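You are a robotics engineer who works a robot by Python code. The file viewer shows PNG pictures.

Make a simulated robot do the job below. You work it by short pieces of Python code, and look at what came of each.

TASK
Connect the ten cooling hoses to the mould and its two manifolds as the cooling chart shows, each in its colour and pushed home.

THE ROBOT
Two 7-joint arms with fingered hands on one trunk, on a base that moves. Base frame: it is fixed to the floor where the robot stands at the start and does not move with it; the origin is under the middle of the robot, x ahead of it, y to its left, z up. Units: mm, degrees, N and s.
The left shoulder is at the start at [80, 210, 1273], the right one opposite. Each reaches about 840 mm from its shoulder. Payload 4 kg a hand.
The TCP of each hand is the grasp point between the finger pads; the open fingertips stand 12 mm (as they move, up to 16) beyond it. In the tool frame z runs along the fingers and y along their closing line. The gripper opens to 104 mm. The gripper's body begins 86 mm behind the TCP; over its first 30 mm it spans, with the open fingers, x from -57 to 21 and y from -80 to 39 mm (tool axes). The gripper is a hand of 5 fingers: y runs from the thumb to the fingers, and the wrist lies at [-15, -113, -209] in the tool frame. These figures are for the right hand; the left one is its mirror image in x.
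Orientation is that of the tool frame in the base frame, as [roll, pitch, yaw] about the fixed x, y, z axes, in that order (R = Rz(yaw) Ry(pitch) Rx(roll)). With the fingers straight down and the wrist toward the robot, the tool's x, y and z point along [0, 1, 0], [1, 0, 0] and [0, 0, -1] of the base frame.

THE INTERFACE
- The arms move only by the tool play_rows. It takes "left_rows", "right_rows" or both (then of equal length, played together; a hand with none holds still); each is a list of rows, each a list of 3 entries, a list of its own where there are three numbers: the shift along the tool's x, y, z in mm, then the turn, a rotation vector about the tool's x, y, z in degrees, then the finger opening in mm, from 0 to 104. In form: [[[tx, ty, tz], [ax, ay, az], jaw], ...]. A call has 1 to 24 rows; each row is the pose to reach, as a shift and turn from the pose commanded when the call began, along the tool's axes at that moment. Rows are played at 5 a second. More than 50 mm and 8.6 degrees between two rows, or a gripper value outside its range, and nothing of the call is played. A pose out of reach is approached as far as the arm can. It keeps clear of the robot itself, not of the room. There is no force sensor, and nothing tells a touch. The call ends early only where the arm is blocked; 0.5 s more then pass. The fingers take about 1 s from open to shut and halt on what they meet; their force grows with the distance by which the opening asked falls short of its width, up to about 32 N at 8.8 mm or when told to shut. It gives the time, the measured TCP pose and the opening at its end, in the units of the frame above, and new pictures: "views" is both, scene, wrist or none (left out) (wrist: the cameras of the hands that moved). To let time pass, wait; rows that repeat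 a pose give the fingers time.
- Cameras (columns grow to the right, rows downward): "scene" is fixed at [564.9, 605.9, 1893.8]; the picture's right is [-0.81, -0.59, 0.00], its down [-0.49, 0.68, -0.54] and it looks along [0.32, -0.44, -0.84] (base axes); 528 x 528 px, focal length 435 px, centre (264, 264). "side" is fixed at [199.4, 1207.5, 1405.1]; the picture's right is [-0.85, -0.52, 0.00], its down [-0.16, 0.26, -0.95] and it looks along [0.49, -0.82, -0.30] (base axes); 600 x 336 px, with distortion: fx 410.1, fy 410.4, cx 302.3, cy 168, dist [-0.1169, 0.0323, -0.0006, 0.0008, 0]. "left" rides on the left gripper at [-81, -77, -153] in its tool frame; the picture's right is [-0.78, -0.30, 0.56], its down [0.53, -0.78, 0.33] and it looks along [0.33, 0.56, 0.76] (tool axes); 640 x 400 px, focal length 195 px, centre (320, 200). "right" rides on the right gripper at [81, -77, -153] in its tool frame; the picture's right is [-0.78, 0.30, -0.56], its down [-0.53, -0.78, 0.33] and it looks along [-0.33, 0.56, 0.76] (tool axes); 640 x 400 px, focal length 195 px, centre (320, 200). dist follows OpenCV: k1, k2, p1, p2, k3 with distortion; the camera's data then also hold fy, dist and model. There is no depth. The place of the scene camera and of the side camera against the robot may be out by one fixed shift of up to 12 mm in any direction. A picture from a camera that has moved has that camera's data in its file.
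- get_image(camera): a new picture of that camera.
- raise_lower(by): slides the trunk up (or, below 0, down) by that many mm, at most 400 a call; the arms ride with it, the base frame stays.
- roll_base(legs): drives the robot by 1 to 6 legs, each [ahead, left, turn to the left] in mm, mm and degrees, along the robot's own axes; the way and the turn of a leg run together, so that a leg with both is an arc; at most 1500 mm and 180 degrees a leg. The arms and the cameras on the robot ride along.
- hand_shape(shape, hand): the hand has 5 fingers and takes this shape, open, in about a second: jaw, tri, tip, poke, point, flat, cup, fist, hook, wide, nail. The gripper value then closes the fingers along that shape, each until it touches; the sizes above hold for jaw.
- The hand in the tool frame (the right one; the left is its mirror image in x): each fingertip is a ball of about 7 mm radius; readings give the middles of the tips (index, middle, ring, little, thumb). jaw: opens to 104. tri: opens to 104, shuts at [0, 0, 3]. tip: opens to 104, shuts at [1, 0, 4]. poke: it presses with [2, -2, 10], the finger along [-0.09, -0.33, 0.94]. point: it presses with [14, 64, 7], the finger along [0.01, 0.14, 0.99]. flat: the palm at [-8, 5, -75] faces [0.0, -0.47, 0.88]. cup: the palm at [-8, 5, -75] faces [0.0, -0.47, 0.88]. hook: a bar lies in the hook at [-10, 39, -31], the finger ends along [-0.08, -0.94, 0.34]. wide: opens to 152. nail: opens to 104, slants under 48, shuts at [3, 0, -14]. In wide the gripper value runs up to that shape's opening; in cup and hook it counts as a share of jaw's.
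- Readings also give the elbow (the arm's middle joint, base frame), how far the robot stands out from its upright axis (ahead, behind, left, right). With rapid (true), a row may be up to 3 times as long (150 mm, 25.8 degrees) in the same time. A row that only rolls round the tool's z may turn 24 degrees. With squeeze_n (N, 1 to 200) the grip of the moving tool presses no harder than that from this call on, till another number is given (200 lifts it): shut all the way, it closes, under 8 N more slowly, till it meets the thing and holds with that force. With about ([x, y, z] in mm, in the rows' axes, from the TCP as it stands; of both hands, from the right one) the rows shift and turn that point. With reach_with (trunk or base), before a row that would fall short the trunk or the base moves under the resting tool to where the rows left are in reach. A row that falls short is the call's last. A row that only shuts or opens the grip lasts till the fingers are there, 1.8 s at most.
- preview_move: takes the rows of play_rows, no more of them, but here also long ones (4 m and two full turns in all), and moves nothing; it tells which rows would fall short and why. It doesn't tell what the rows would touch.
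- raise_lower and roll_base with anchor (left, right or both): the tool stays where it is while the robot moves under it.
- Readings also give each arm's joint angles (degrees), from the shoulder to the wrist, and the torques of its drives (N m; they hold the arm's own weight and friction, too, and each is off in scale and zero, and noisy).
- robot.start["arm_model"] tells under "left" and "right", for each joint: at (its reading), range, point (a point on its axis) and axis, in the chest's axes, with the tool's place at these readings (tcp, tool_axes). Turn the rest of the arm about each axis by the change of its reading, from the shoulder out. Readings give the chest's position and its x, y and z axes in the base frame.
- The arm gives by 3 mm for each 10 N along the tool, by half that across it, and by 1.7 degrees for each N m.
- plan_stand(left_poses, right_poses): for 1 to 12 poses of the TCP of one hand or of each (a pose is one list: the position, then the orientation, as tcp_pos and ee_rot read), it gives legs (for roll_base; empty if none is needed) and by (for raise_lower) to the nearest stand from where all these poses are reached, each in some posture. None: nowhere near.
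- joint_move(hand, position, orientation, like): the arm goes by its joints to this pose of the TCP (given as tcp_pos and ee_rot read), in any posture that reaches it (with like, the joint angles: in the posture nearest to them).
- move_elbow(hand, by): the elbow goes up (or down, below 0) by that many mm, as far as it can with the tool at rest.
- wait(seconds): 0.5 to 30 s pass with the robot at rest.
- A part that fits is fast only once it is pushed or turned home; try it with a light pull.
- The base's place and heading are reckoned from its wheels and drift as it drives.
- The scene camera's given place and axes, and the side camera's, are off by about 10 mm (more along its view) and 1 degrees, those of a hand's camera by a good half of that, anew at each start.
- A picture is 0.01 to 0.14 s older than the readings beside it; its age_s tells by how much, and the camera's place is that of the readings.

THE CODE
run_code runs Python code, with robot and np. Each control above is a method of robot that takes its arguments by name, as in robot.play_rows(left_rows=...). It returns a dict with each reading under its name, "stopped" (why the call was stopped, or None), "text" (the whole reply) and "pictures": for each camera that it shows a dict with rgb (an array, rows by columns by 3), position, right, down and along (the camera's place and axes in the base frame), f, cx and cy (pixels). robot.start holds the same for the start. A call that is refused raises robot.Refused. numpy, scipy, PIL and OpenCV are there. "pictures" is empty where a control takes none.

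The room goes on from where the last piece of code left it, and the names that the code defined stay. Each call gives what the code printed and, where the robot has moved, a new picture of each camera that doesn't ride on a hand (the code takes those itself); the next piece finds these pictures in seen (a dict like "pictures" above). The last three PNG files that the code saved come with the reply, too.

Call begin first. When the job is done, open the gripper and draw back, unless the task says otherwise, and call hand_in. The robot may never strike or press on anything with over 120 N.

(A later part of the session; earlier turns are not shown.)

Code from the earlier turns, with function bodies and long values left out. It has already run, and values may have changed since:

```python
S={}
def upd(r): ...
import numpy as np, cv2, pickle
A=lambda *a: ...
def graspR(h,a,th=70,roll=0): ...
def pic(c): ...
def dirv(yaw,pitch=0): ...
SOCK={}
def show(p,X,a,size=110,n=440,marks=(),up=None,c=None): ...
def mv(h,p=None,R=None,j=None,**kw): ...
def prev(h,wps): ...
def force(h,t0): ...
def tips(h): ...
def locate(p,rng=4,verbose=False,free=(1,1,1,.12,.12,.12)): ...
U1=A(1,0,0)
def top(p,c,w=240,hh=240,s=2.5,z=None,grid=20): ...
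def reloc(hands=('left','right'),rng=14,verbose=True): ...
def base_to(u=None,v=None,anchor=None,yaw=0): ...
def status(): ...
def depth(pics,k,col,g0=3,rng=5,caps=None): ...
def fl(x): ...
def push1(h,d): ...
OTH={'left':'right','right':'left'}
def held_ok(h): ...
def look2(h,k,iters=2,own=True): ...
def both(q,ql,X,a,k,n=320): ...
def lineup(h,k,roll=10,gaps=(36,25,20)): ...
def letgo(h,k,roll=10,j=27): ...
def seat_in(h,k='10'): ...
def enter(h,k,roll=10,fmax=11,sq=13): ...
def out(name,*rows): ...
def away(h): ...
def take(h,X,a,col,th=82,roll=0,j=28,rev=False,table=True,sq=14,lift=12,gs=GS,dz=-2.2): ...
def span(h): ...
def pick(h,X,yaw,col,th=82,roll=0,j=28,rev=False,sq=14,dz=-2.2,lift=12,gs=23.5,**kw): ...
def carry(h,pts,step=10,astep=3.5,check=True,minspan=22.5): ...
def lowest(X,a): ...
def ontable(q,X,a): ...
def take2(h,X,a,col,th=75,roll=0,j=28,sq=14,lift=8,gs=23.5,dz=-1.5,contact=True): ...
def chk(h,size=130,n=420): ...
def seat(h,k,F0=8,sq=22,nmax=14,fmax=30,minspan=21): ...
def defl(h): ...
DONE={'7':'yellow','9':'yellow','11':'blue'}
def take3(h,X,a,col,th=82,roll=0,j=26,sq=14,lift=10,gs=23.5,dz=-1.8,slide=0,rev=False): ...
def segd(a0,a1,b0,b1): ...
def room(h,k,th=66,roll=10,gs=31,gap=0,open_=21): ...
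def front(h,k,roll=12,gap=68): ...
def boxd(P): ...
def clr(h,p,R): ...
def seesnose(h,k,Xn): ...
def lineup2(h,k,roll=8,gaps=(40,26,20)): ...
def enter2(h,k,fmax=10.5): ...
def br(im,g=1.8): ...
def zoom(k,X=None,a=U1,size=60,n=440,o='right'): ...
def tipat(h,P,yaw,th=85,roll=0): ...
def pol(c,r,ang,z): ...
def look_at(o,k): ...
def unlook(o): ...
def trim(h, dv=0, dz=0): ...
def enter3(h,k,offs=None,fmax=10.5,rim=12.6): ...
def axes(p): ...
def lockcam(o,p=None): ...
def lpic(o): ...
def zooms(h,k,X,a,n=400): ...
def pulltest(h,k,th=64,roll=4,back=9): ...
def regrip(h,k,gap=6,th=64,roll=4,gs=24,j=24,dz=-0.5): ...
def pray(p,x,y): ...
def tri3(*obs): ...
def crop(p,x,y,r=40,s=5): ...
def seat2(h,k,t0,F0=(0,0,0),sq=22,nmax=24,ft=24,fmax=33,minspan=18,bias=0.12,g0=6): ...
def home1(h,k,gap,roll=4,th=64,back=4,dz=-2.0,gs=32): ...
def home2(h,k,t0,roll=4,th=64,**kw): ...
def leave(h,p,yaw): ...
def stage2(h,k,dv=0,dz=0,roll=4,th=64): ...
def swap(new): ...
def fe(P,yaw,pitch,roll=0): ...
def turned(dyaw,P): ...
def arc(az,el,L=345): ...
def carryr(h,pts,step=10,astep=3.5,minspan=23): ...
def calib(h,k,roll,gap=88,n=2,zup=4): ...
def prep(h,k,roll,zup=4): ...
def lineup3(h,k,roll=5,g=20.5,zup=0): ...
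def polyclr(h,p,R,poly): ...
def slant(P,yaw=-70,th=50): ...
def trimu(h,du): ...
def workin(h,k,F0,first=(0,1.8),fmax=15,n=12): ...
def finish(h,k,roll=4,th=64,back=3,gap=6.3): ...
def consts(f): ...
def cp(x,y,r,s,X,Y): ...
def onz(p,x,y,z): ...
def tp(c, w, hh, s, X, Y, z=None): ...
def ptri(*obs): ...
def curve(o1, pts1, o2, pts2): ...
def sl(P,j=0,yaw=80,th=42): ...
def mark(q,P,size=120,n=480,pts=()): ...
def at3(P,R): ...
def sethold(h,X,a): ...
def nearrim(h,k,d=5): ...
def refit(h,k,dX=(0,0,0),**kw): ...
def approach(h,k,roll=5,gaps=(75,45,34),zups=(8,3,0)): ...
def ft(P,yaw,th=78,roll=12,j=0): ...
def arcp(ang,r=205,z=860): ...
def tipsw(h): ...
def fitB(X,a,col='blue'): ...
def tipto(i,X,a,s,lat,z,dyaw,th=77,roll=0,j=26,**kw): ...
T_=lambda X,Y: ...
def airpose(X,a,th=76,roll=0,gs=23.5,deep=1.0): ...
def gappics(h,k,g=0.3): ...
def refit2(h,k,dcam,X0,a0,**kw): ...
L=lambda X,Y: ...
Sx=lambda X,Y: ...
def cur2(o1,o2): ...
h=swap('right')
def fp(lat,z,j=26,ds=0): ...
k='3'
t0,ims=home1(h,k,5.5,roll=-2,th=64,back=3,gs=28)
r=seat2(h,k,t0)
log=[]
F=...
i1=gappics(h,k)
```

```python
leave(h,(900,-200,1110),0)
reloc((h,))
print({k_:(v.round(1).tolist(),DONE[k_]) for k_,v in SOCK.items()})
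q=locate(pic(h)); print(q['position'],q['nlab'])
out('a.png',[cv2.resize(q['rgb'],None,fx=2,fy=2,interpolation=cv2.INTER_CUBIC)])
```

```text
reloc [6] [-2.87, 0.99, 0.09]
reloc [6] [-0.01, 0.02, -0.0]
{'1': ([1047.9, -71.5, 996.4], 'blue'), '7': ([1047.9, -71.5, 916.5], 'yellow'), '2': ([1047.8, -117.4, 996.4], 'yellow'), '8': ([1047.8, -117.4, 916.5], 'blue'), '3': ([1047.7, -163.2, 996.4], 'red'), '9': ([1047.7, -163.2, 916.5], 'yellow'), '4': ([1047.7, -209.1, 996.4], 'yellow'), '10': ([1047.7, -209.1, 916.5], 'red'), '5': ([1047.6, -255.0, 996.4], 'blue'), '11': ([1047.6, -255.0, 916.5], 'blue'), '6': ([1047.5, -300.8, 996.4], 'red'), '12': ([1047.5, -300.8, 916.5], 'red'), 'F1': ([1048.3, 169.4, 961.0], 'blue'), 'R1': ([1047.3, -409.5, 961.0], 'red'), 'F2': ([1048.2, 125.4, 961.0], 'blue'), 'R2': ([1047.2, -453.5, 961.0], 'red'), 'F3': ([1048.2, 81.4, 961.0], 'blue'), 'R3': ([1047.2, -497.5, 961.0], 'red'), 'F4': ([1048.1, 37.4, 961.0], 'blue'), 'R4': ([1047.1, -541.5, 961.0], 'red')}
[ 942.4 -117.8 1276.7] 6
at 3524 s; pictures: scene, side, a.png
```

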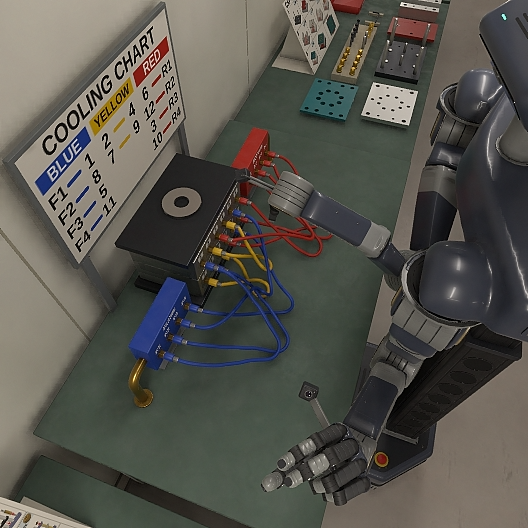

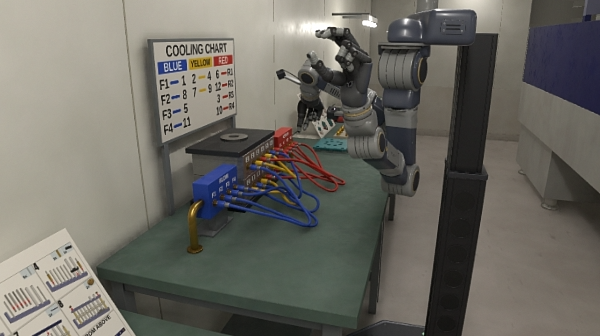

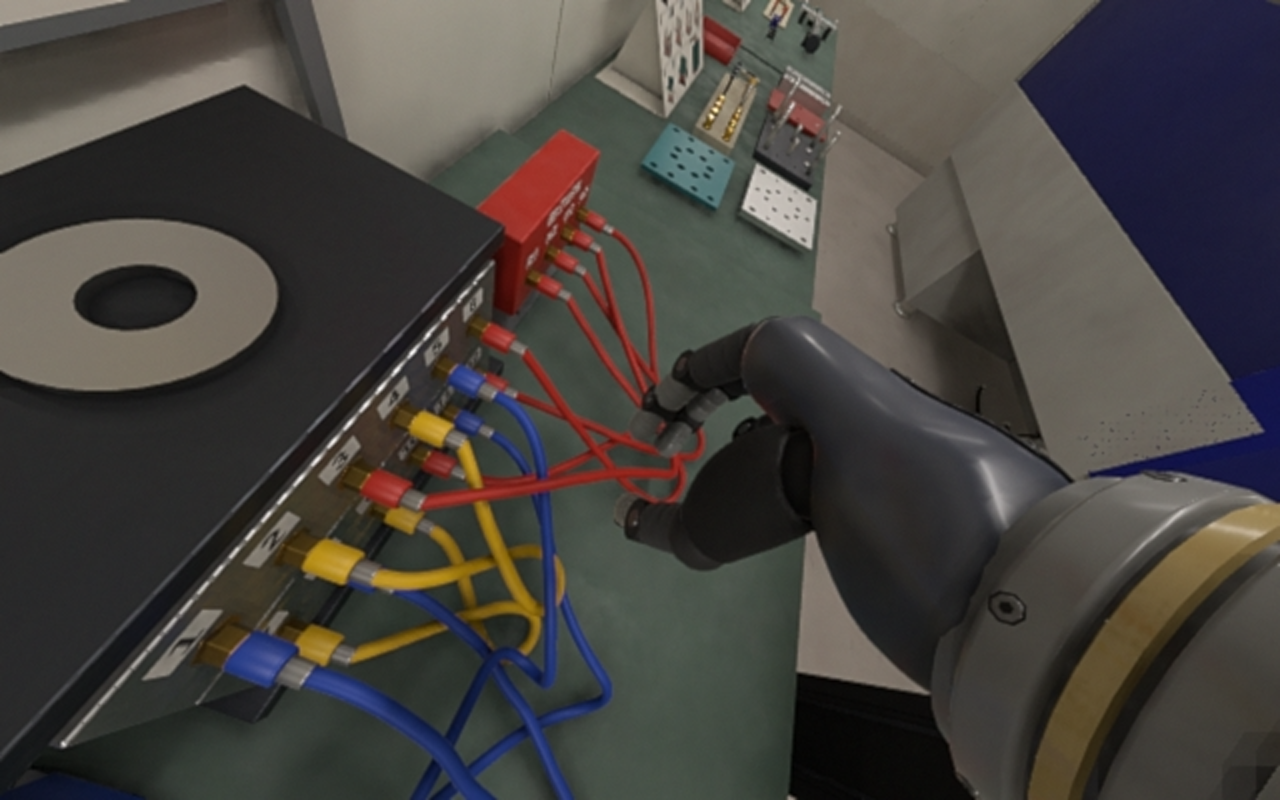

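```python
def insp(v,z=1070,u=930):
    mv(h,A(u,v,z),graspR(h,dirv(0),76,0),26,step=25,quiet=True); upd(robot.wait(seconds=0.5)); q=locate(pic(h)); print(v,q['position'].round(0),q['nlab']); return q
def tile(q,k_):
    im=br(show(q,SOCK[k_]-0.3*U1,U1,size=75,n=260,c=SOCK[k_]-18*U1),1.25).copy(); cv2.putText(im,k_,(4,250),0,0.8,(255,255,255),2); return im
Q={}
Q[0]=insp(-175); Q[1]=insp(-265); Q[2]=insp(-355)
for ks,i in ((['1','2','7','8'],0),(['3','4','9','10'],1),(['5','6','11','12'],2)):
    for k_ in ks: print(k_,DONE[k_],fl(depth([Q[i]],k_,DONE[k_],1,5)))
out('a.png',[tile(Q[0],'1'),tile(Q[0],'2'),tile(Q[1],'3'),tile(Q[1],'4'),tile(Q[2],'5'),tile(Q[2],'6')],[tile(Q[1],'7'),tile(Q[1],'8'),tile(Q[0],'9'),tile(Q[0],'10'),tile(Q[1],'11'),tile(Q[1],'12')])
out('b.png',[br(top(Q[1],(1020,-186),320,100,4.5,z=996.4,grid=50),1.3)],[br(top(Q[1],(1020,-186),320,100,4.5,z=916.5,grid=50),1.3)])
```

```text
-175 [ 972.  -94. 1236.] 5
-265 [ 973. -184. 1236.] 4
-355 [ 976. -273. 1235.] 2
1 blue [[0.0, 0.8]]
2 yellow [[0.0, 0.2]]
7 yellow [[-0.5, 0.5]]
8 blue [[-0.8, -0.2]]
3 red [[-0.8, 0.2]]
4 yellow [[-0.2, 0.2]]
9 yellow [[-1.0, 2.5]]
10 red [[-0.8, 0.8]]
5 blue [[-0.2, 0.8]]
6 red [[-0.2, 0.8]]
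11 blue [[-0.8, 0.5]]
12 red [[-0.8, 0.8]]
at 3530 s; pictures: scene, side, a.png, b.png
```

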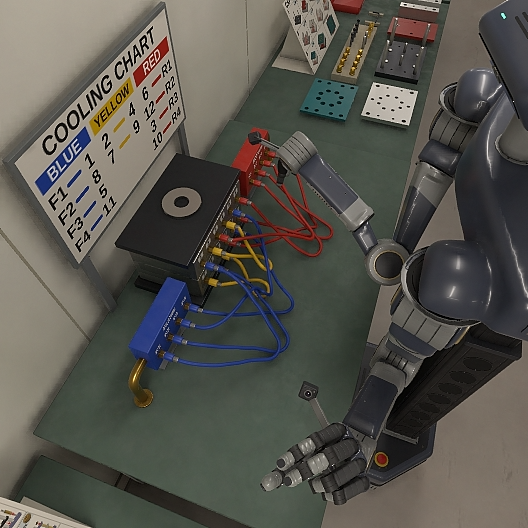

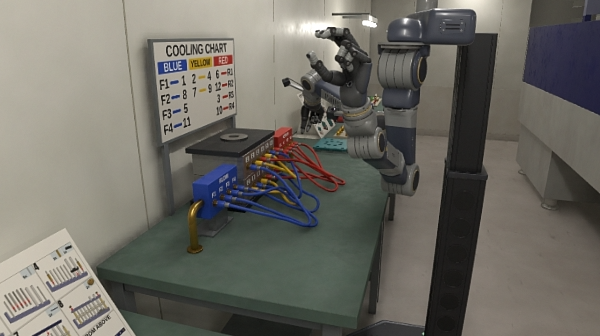

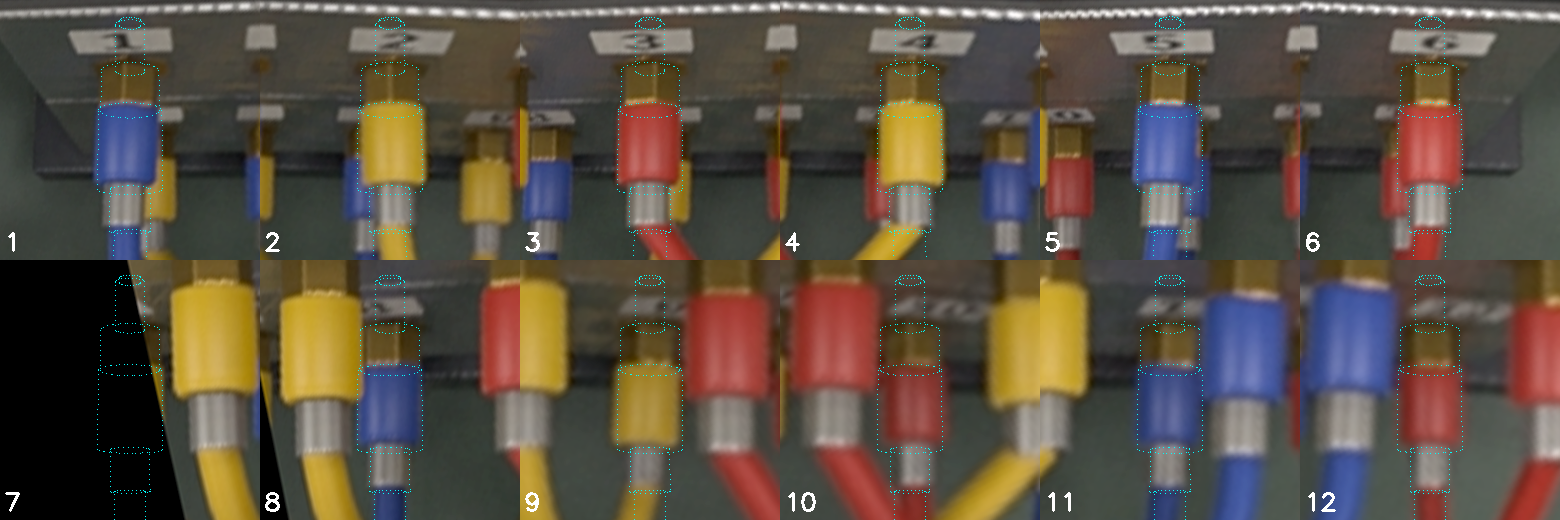

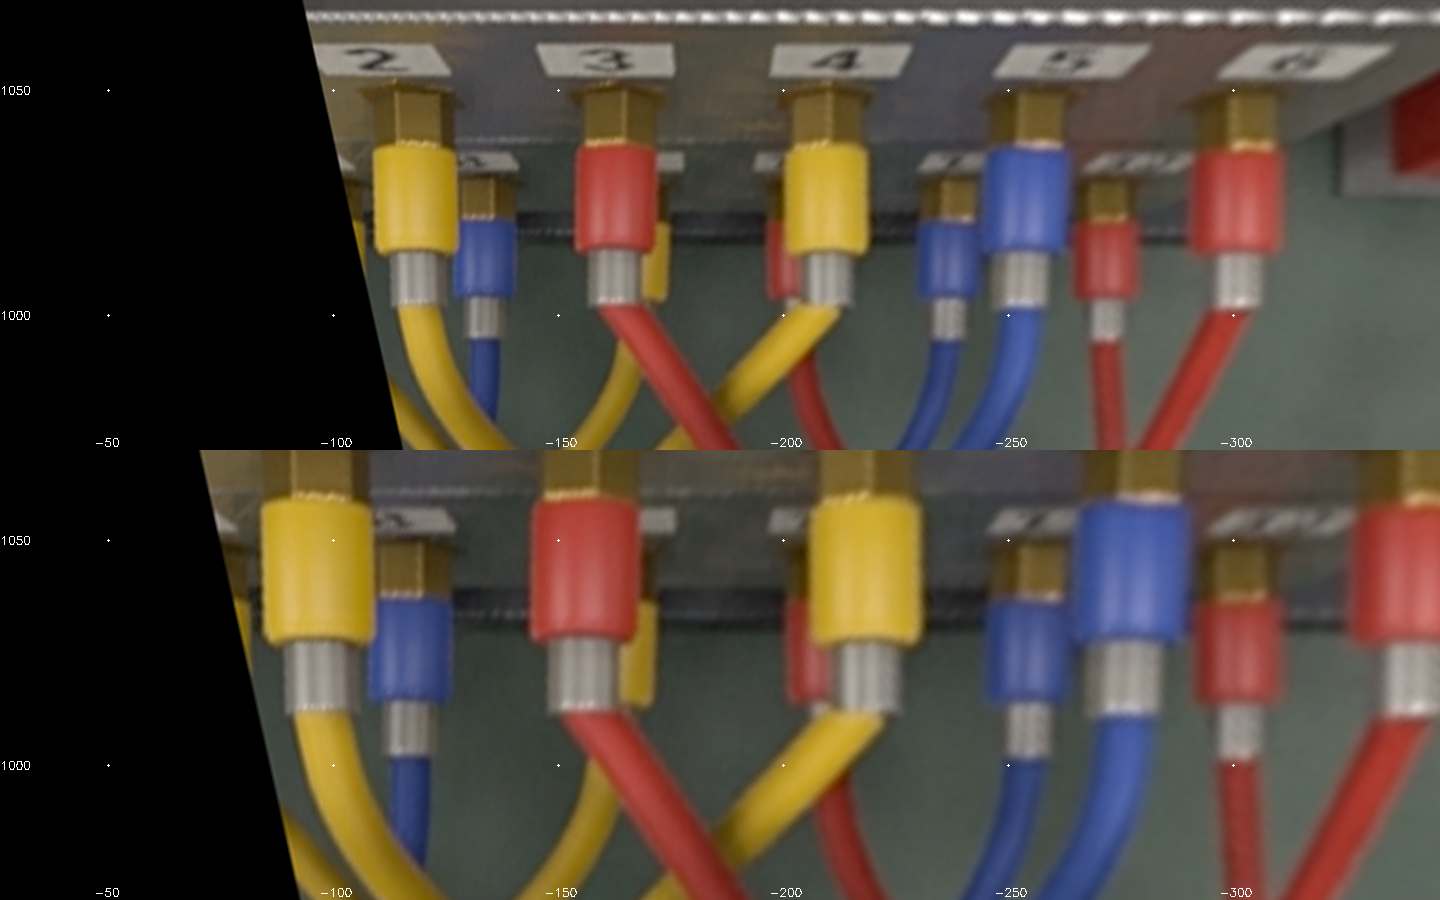

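```python
Q[3]=insp(-510,z=1050)
Q[4]=insp(-300,z=1080)
Q[5]=insp(-85,z=1070)
t=prev(h,[(A(930,50,1055),graspR(h,dirv(0),76,0),26)]); print(t[:200])
if t.startswith('every'): Q[6]=insp(50,z=1055)
for ks,i in ((['R1','R2','R3','R4'],3),(['7'],5),(['F1','F2','F3','F4'],6)):
    if i in Q:
        for k_ in ks: print(k_,DONE[k_],fl(depth([Q[i]],k_,DONE[k_],1,5)))
out('a.png',[br(top(Q[3],(1020,-476),240,100,4.5,z=961,grid=50),1.3),tile(Q[5],'7')],[br(top(Q[6 if 6 in Q else 5],(1020,103),240,100,4.5,z=961,grid=50),1.3),tile(Q[0],'7')])
```

```text
-510 [ 976. -428. 1218.] 4
-300 [ 976. -218. 1248.] 4
-85 [ 975.   -5. 1236.] 4
every row is in reach
right fingertips at the last pose, as now bent (base frame): [[940.0, 217.0, 1053.0], [924.0, 214.0, 1049.0], [889.0, 236.0, 1103.0], [877.0, 236.0, 1106.0], [925.0, 256.0, 1052.
50 [ 976.  131. 1223.] 4
R1 red [[0.2, 1.2]]
R2 red [[-0.5, 0.8]]
R3 red [[-0.2, 0.8]]
R4 red [[0.0, 1.2]]
7 yellow [[-0.2, 0.0]]
F1 blue [[-0.5, 0.5]]
F2 blue [[0.2, 1.0]]
F3 blue [[0.2, 1.0]]
F4 blue [[0.2, 1.2]]
at 3541 s; pictures: scene, side, a.png
```

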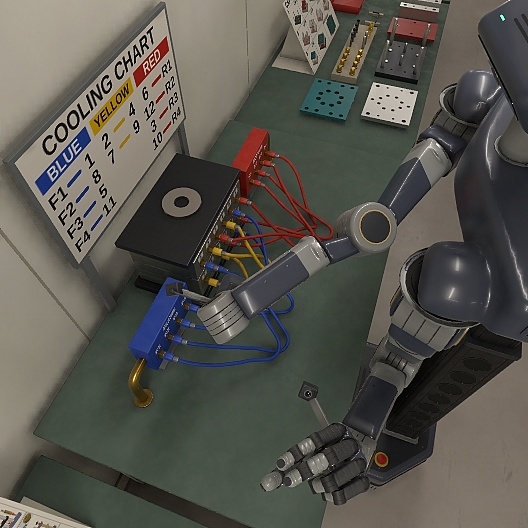

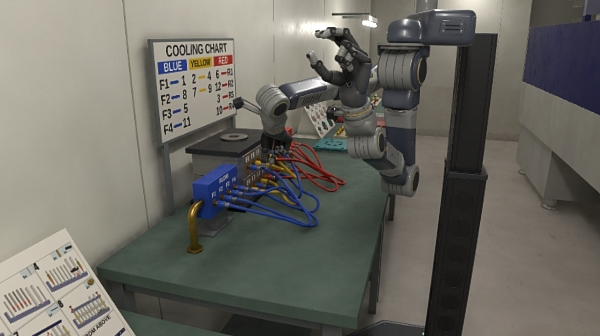

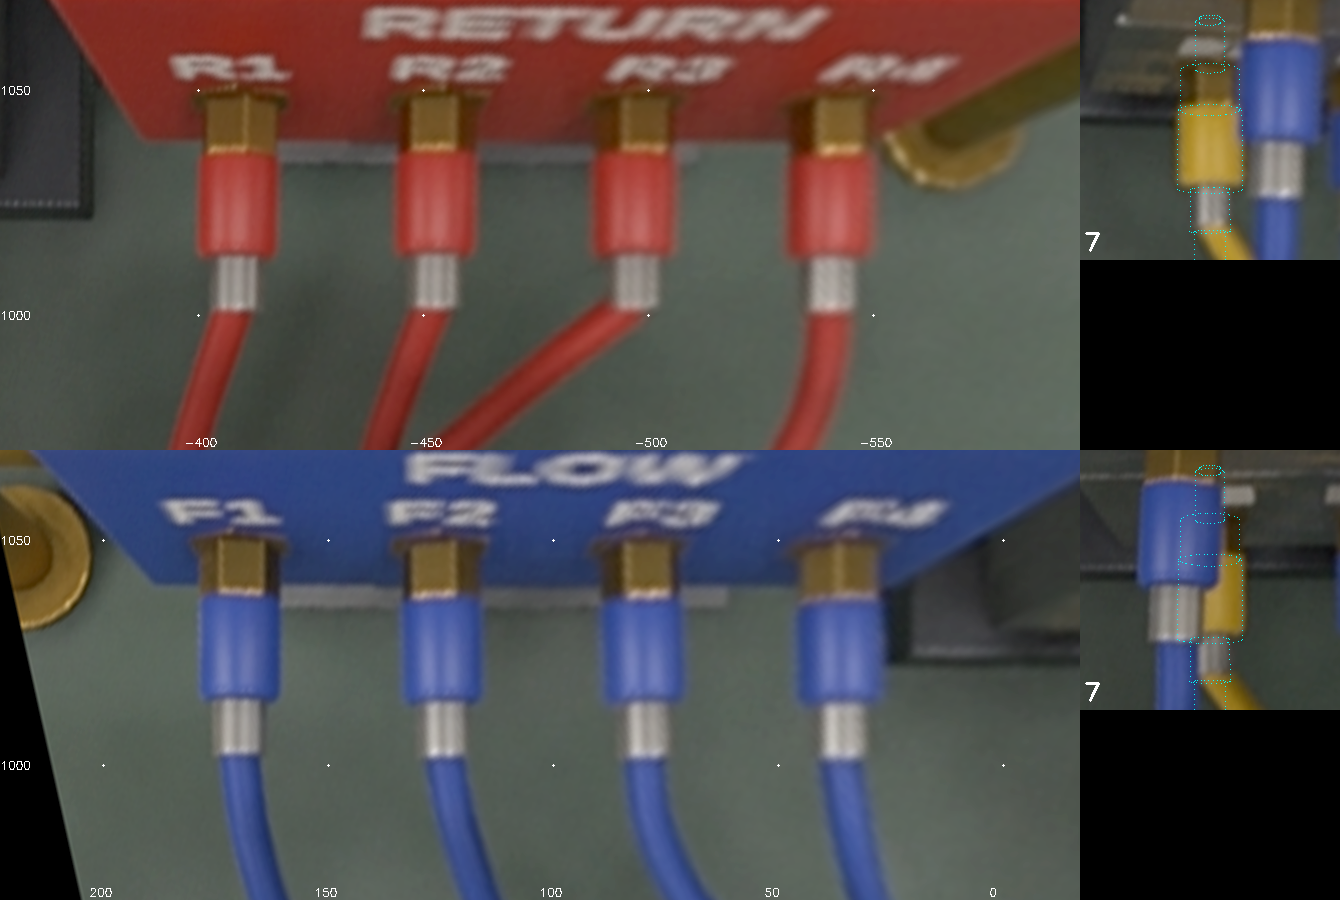

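```python
mv(h,A(860,-90,1120),graspR(h,dirv(10),70,0),26,step=25,quiet=True); upd(robot.wait(seconds=0.5)); qa=locate(pic(h))
mv(h,A(830,-400,1120),graspR(h,dirv(10),70,0),26,step=25,quiet=True); upd(robot.wait(seconds=0.5)); qb=locate(pic(h))
ps=pic('scene')
out('a.png',[br(top(qa,(880,-30),560,420,2,z=920,grid=100),1.2)])
out('b.png',[br(top(qb,(900,-350),520,400,2,z=920,grid=100),1.2),crop(ps,95,130,105,3.8)])
```

```text
at 3548 s; pictures: scene, side, a.png, b.png
```

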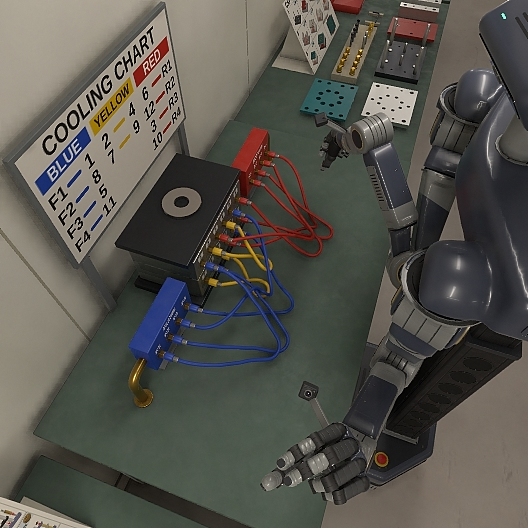

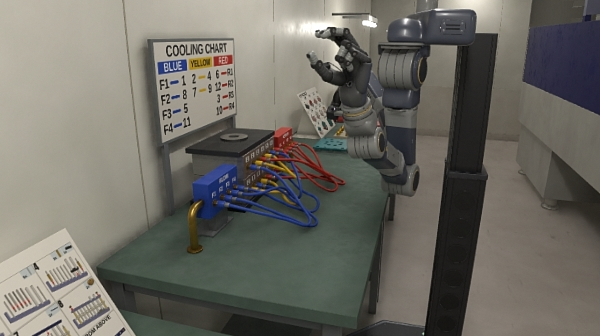

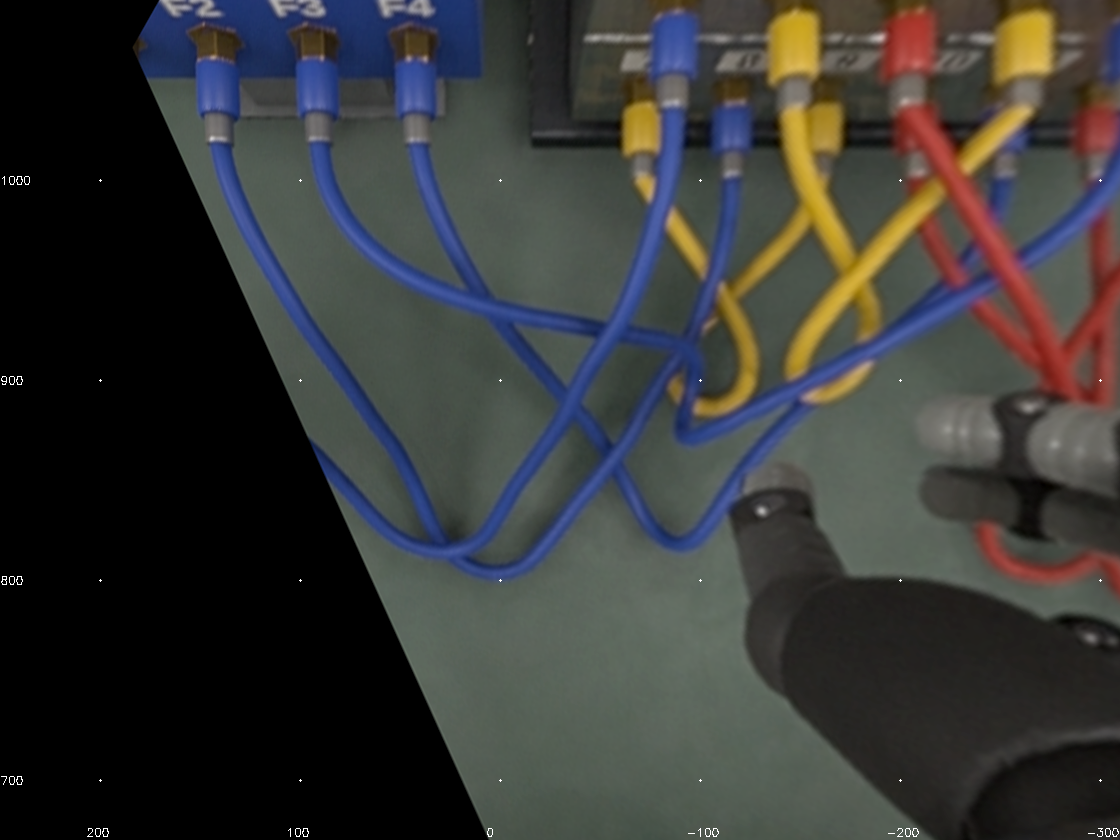

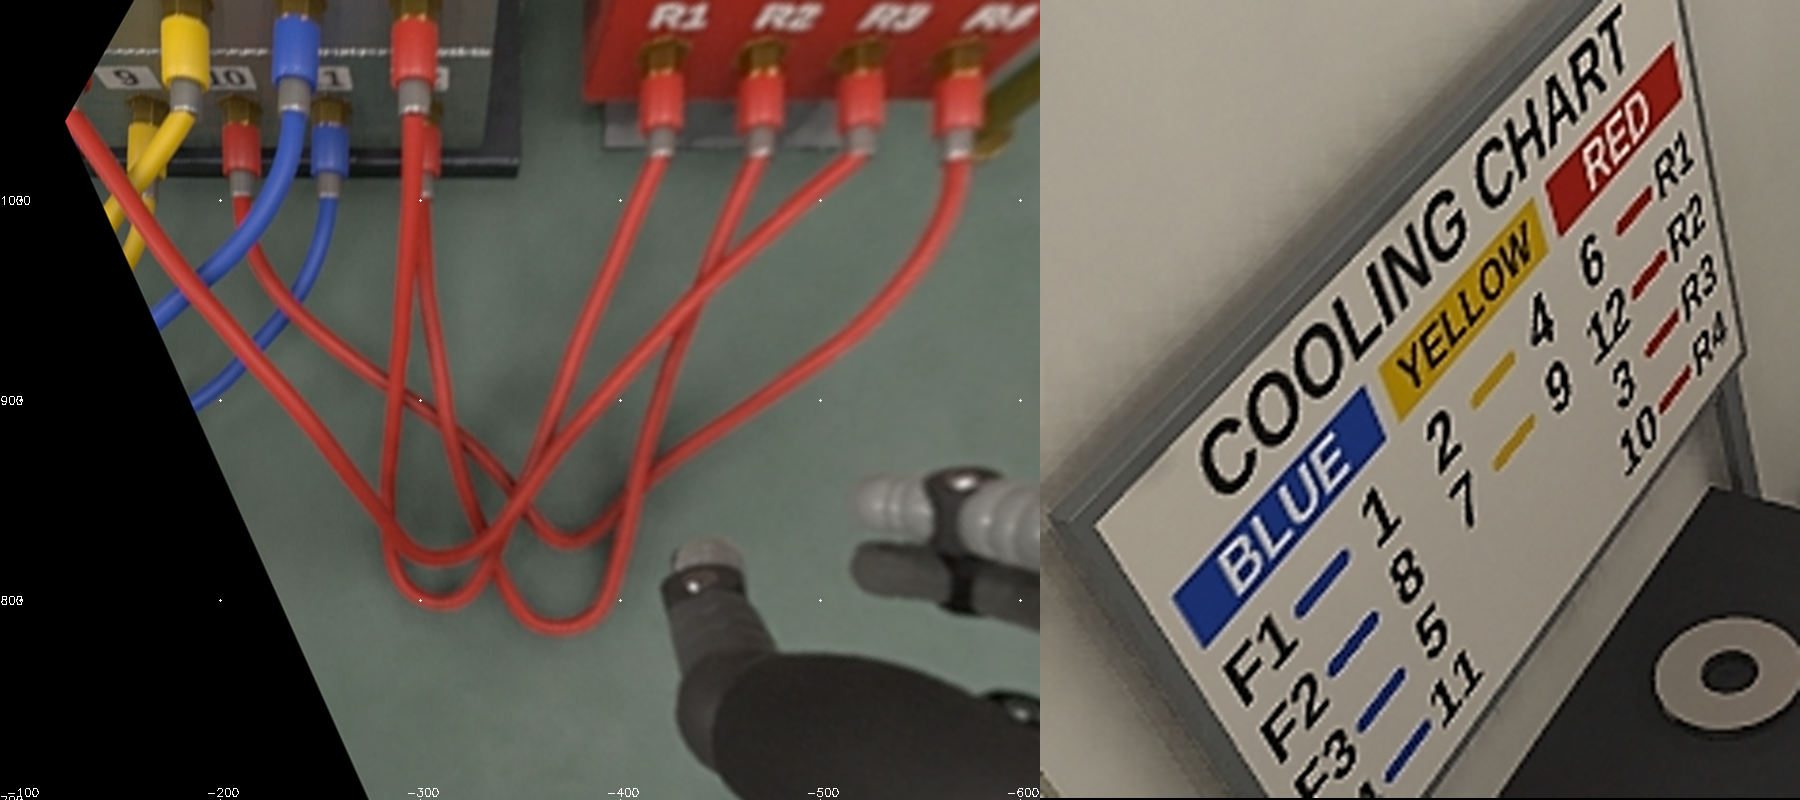

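```python
mv(h,A(810,-400,1150),graspR(h,dirv(10),72,0),26,step=25,quiet=True)
r=upd(robot.play_rows(left_rows=[[[0,0,0],[0,0,0],104]]*2,right_rows=[[[0,0,0],[0,0,0],104]]*2)); print(r['stopped'])
base_to(300,-139)
upd(robot.wait(seconds=3)); status()
print({k_:S[k_] for k_ in S if 'open' in k_ or 'grip' in k_ or 'jaw' in k_})
out('a.png',[crop(pic('scene'),235,270,150,3)])
```

```text
None
base [ 298.4 -129.2    0.1] None
right [ 634.7 -399.5 1150. ] q [-74.  48.  66. 142. -79. -95.  33.] elbow [ 423.  -128.4 1130.8]
left [ 523.5  379.2 1392.7] q [ 72.  -5.   2. 122.  -9.  40.  34.] elbow [ 371.3   33.4 1036.1]
{'left_gripper_width': 96.3, 'right_gripper_width': 103.1}
at 3561 s; pictures: scene, side, a.png
```

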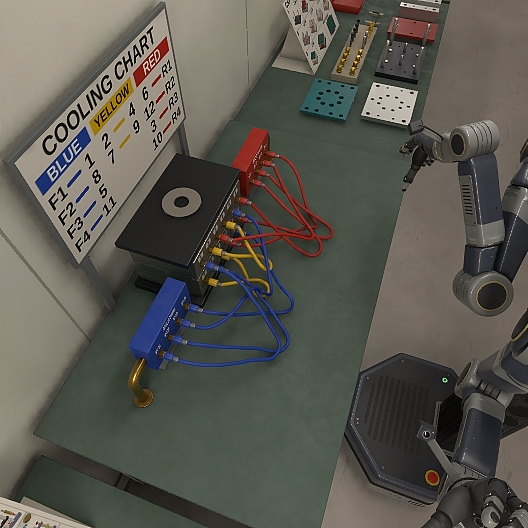

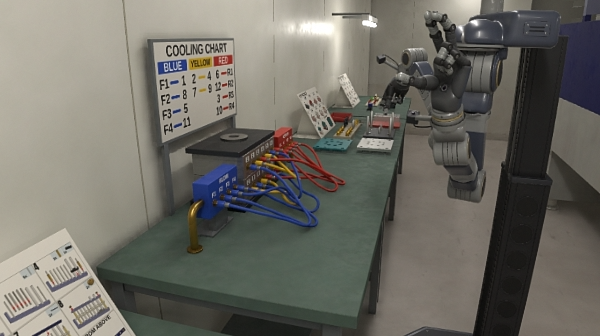

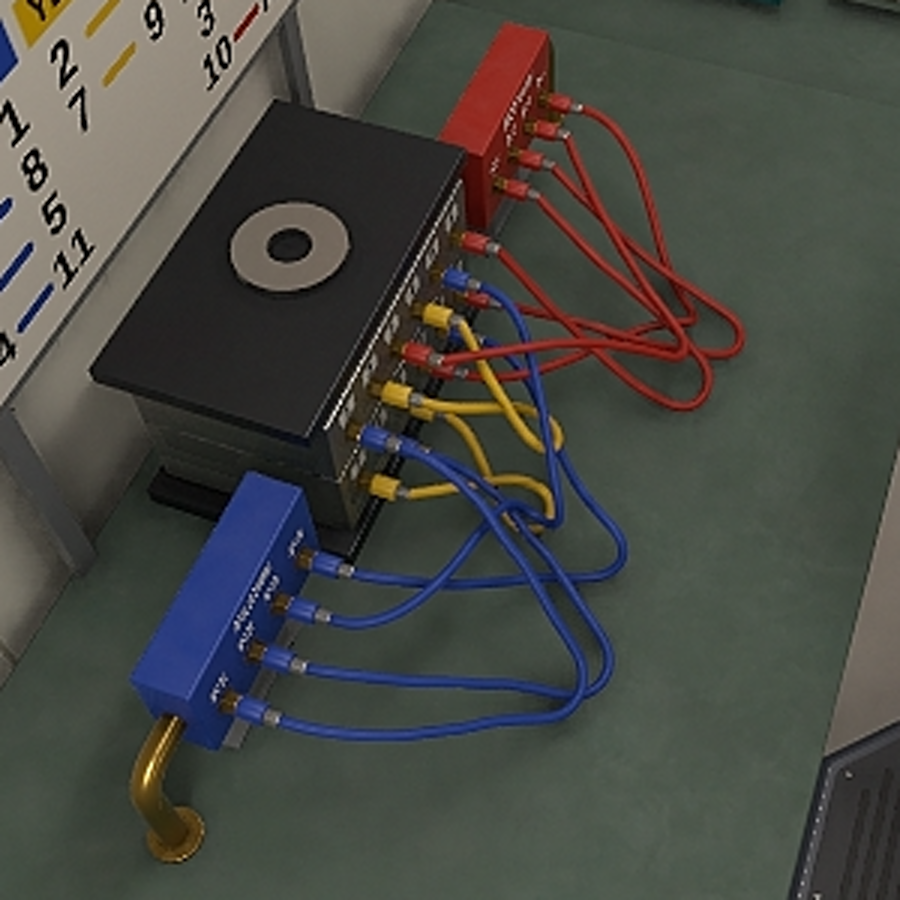

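Request:
hand_in()

```text
Handed in.
```

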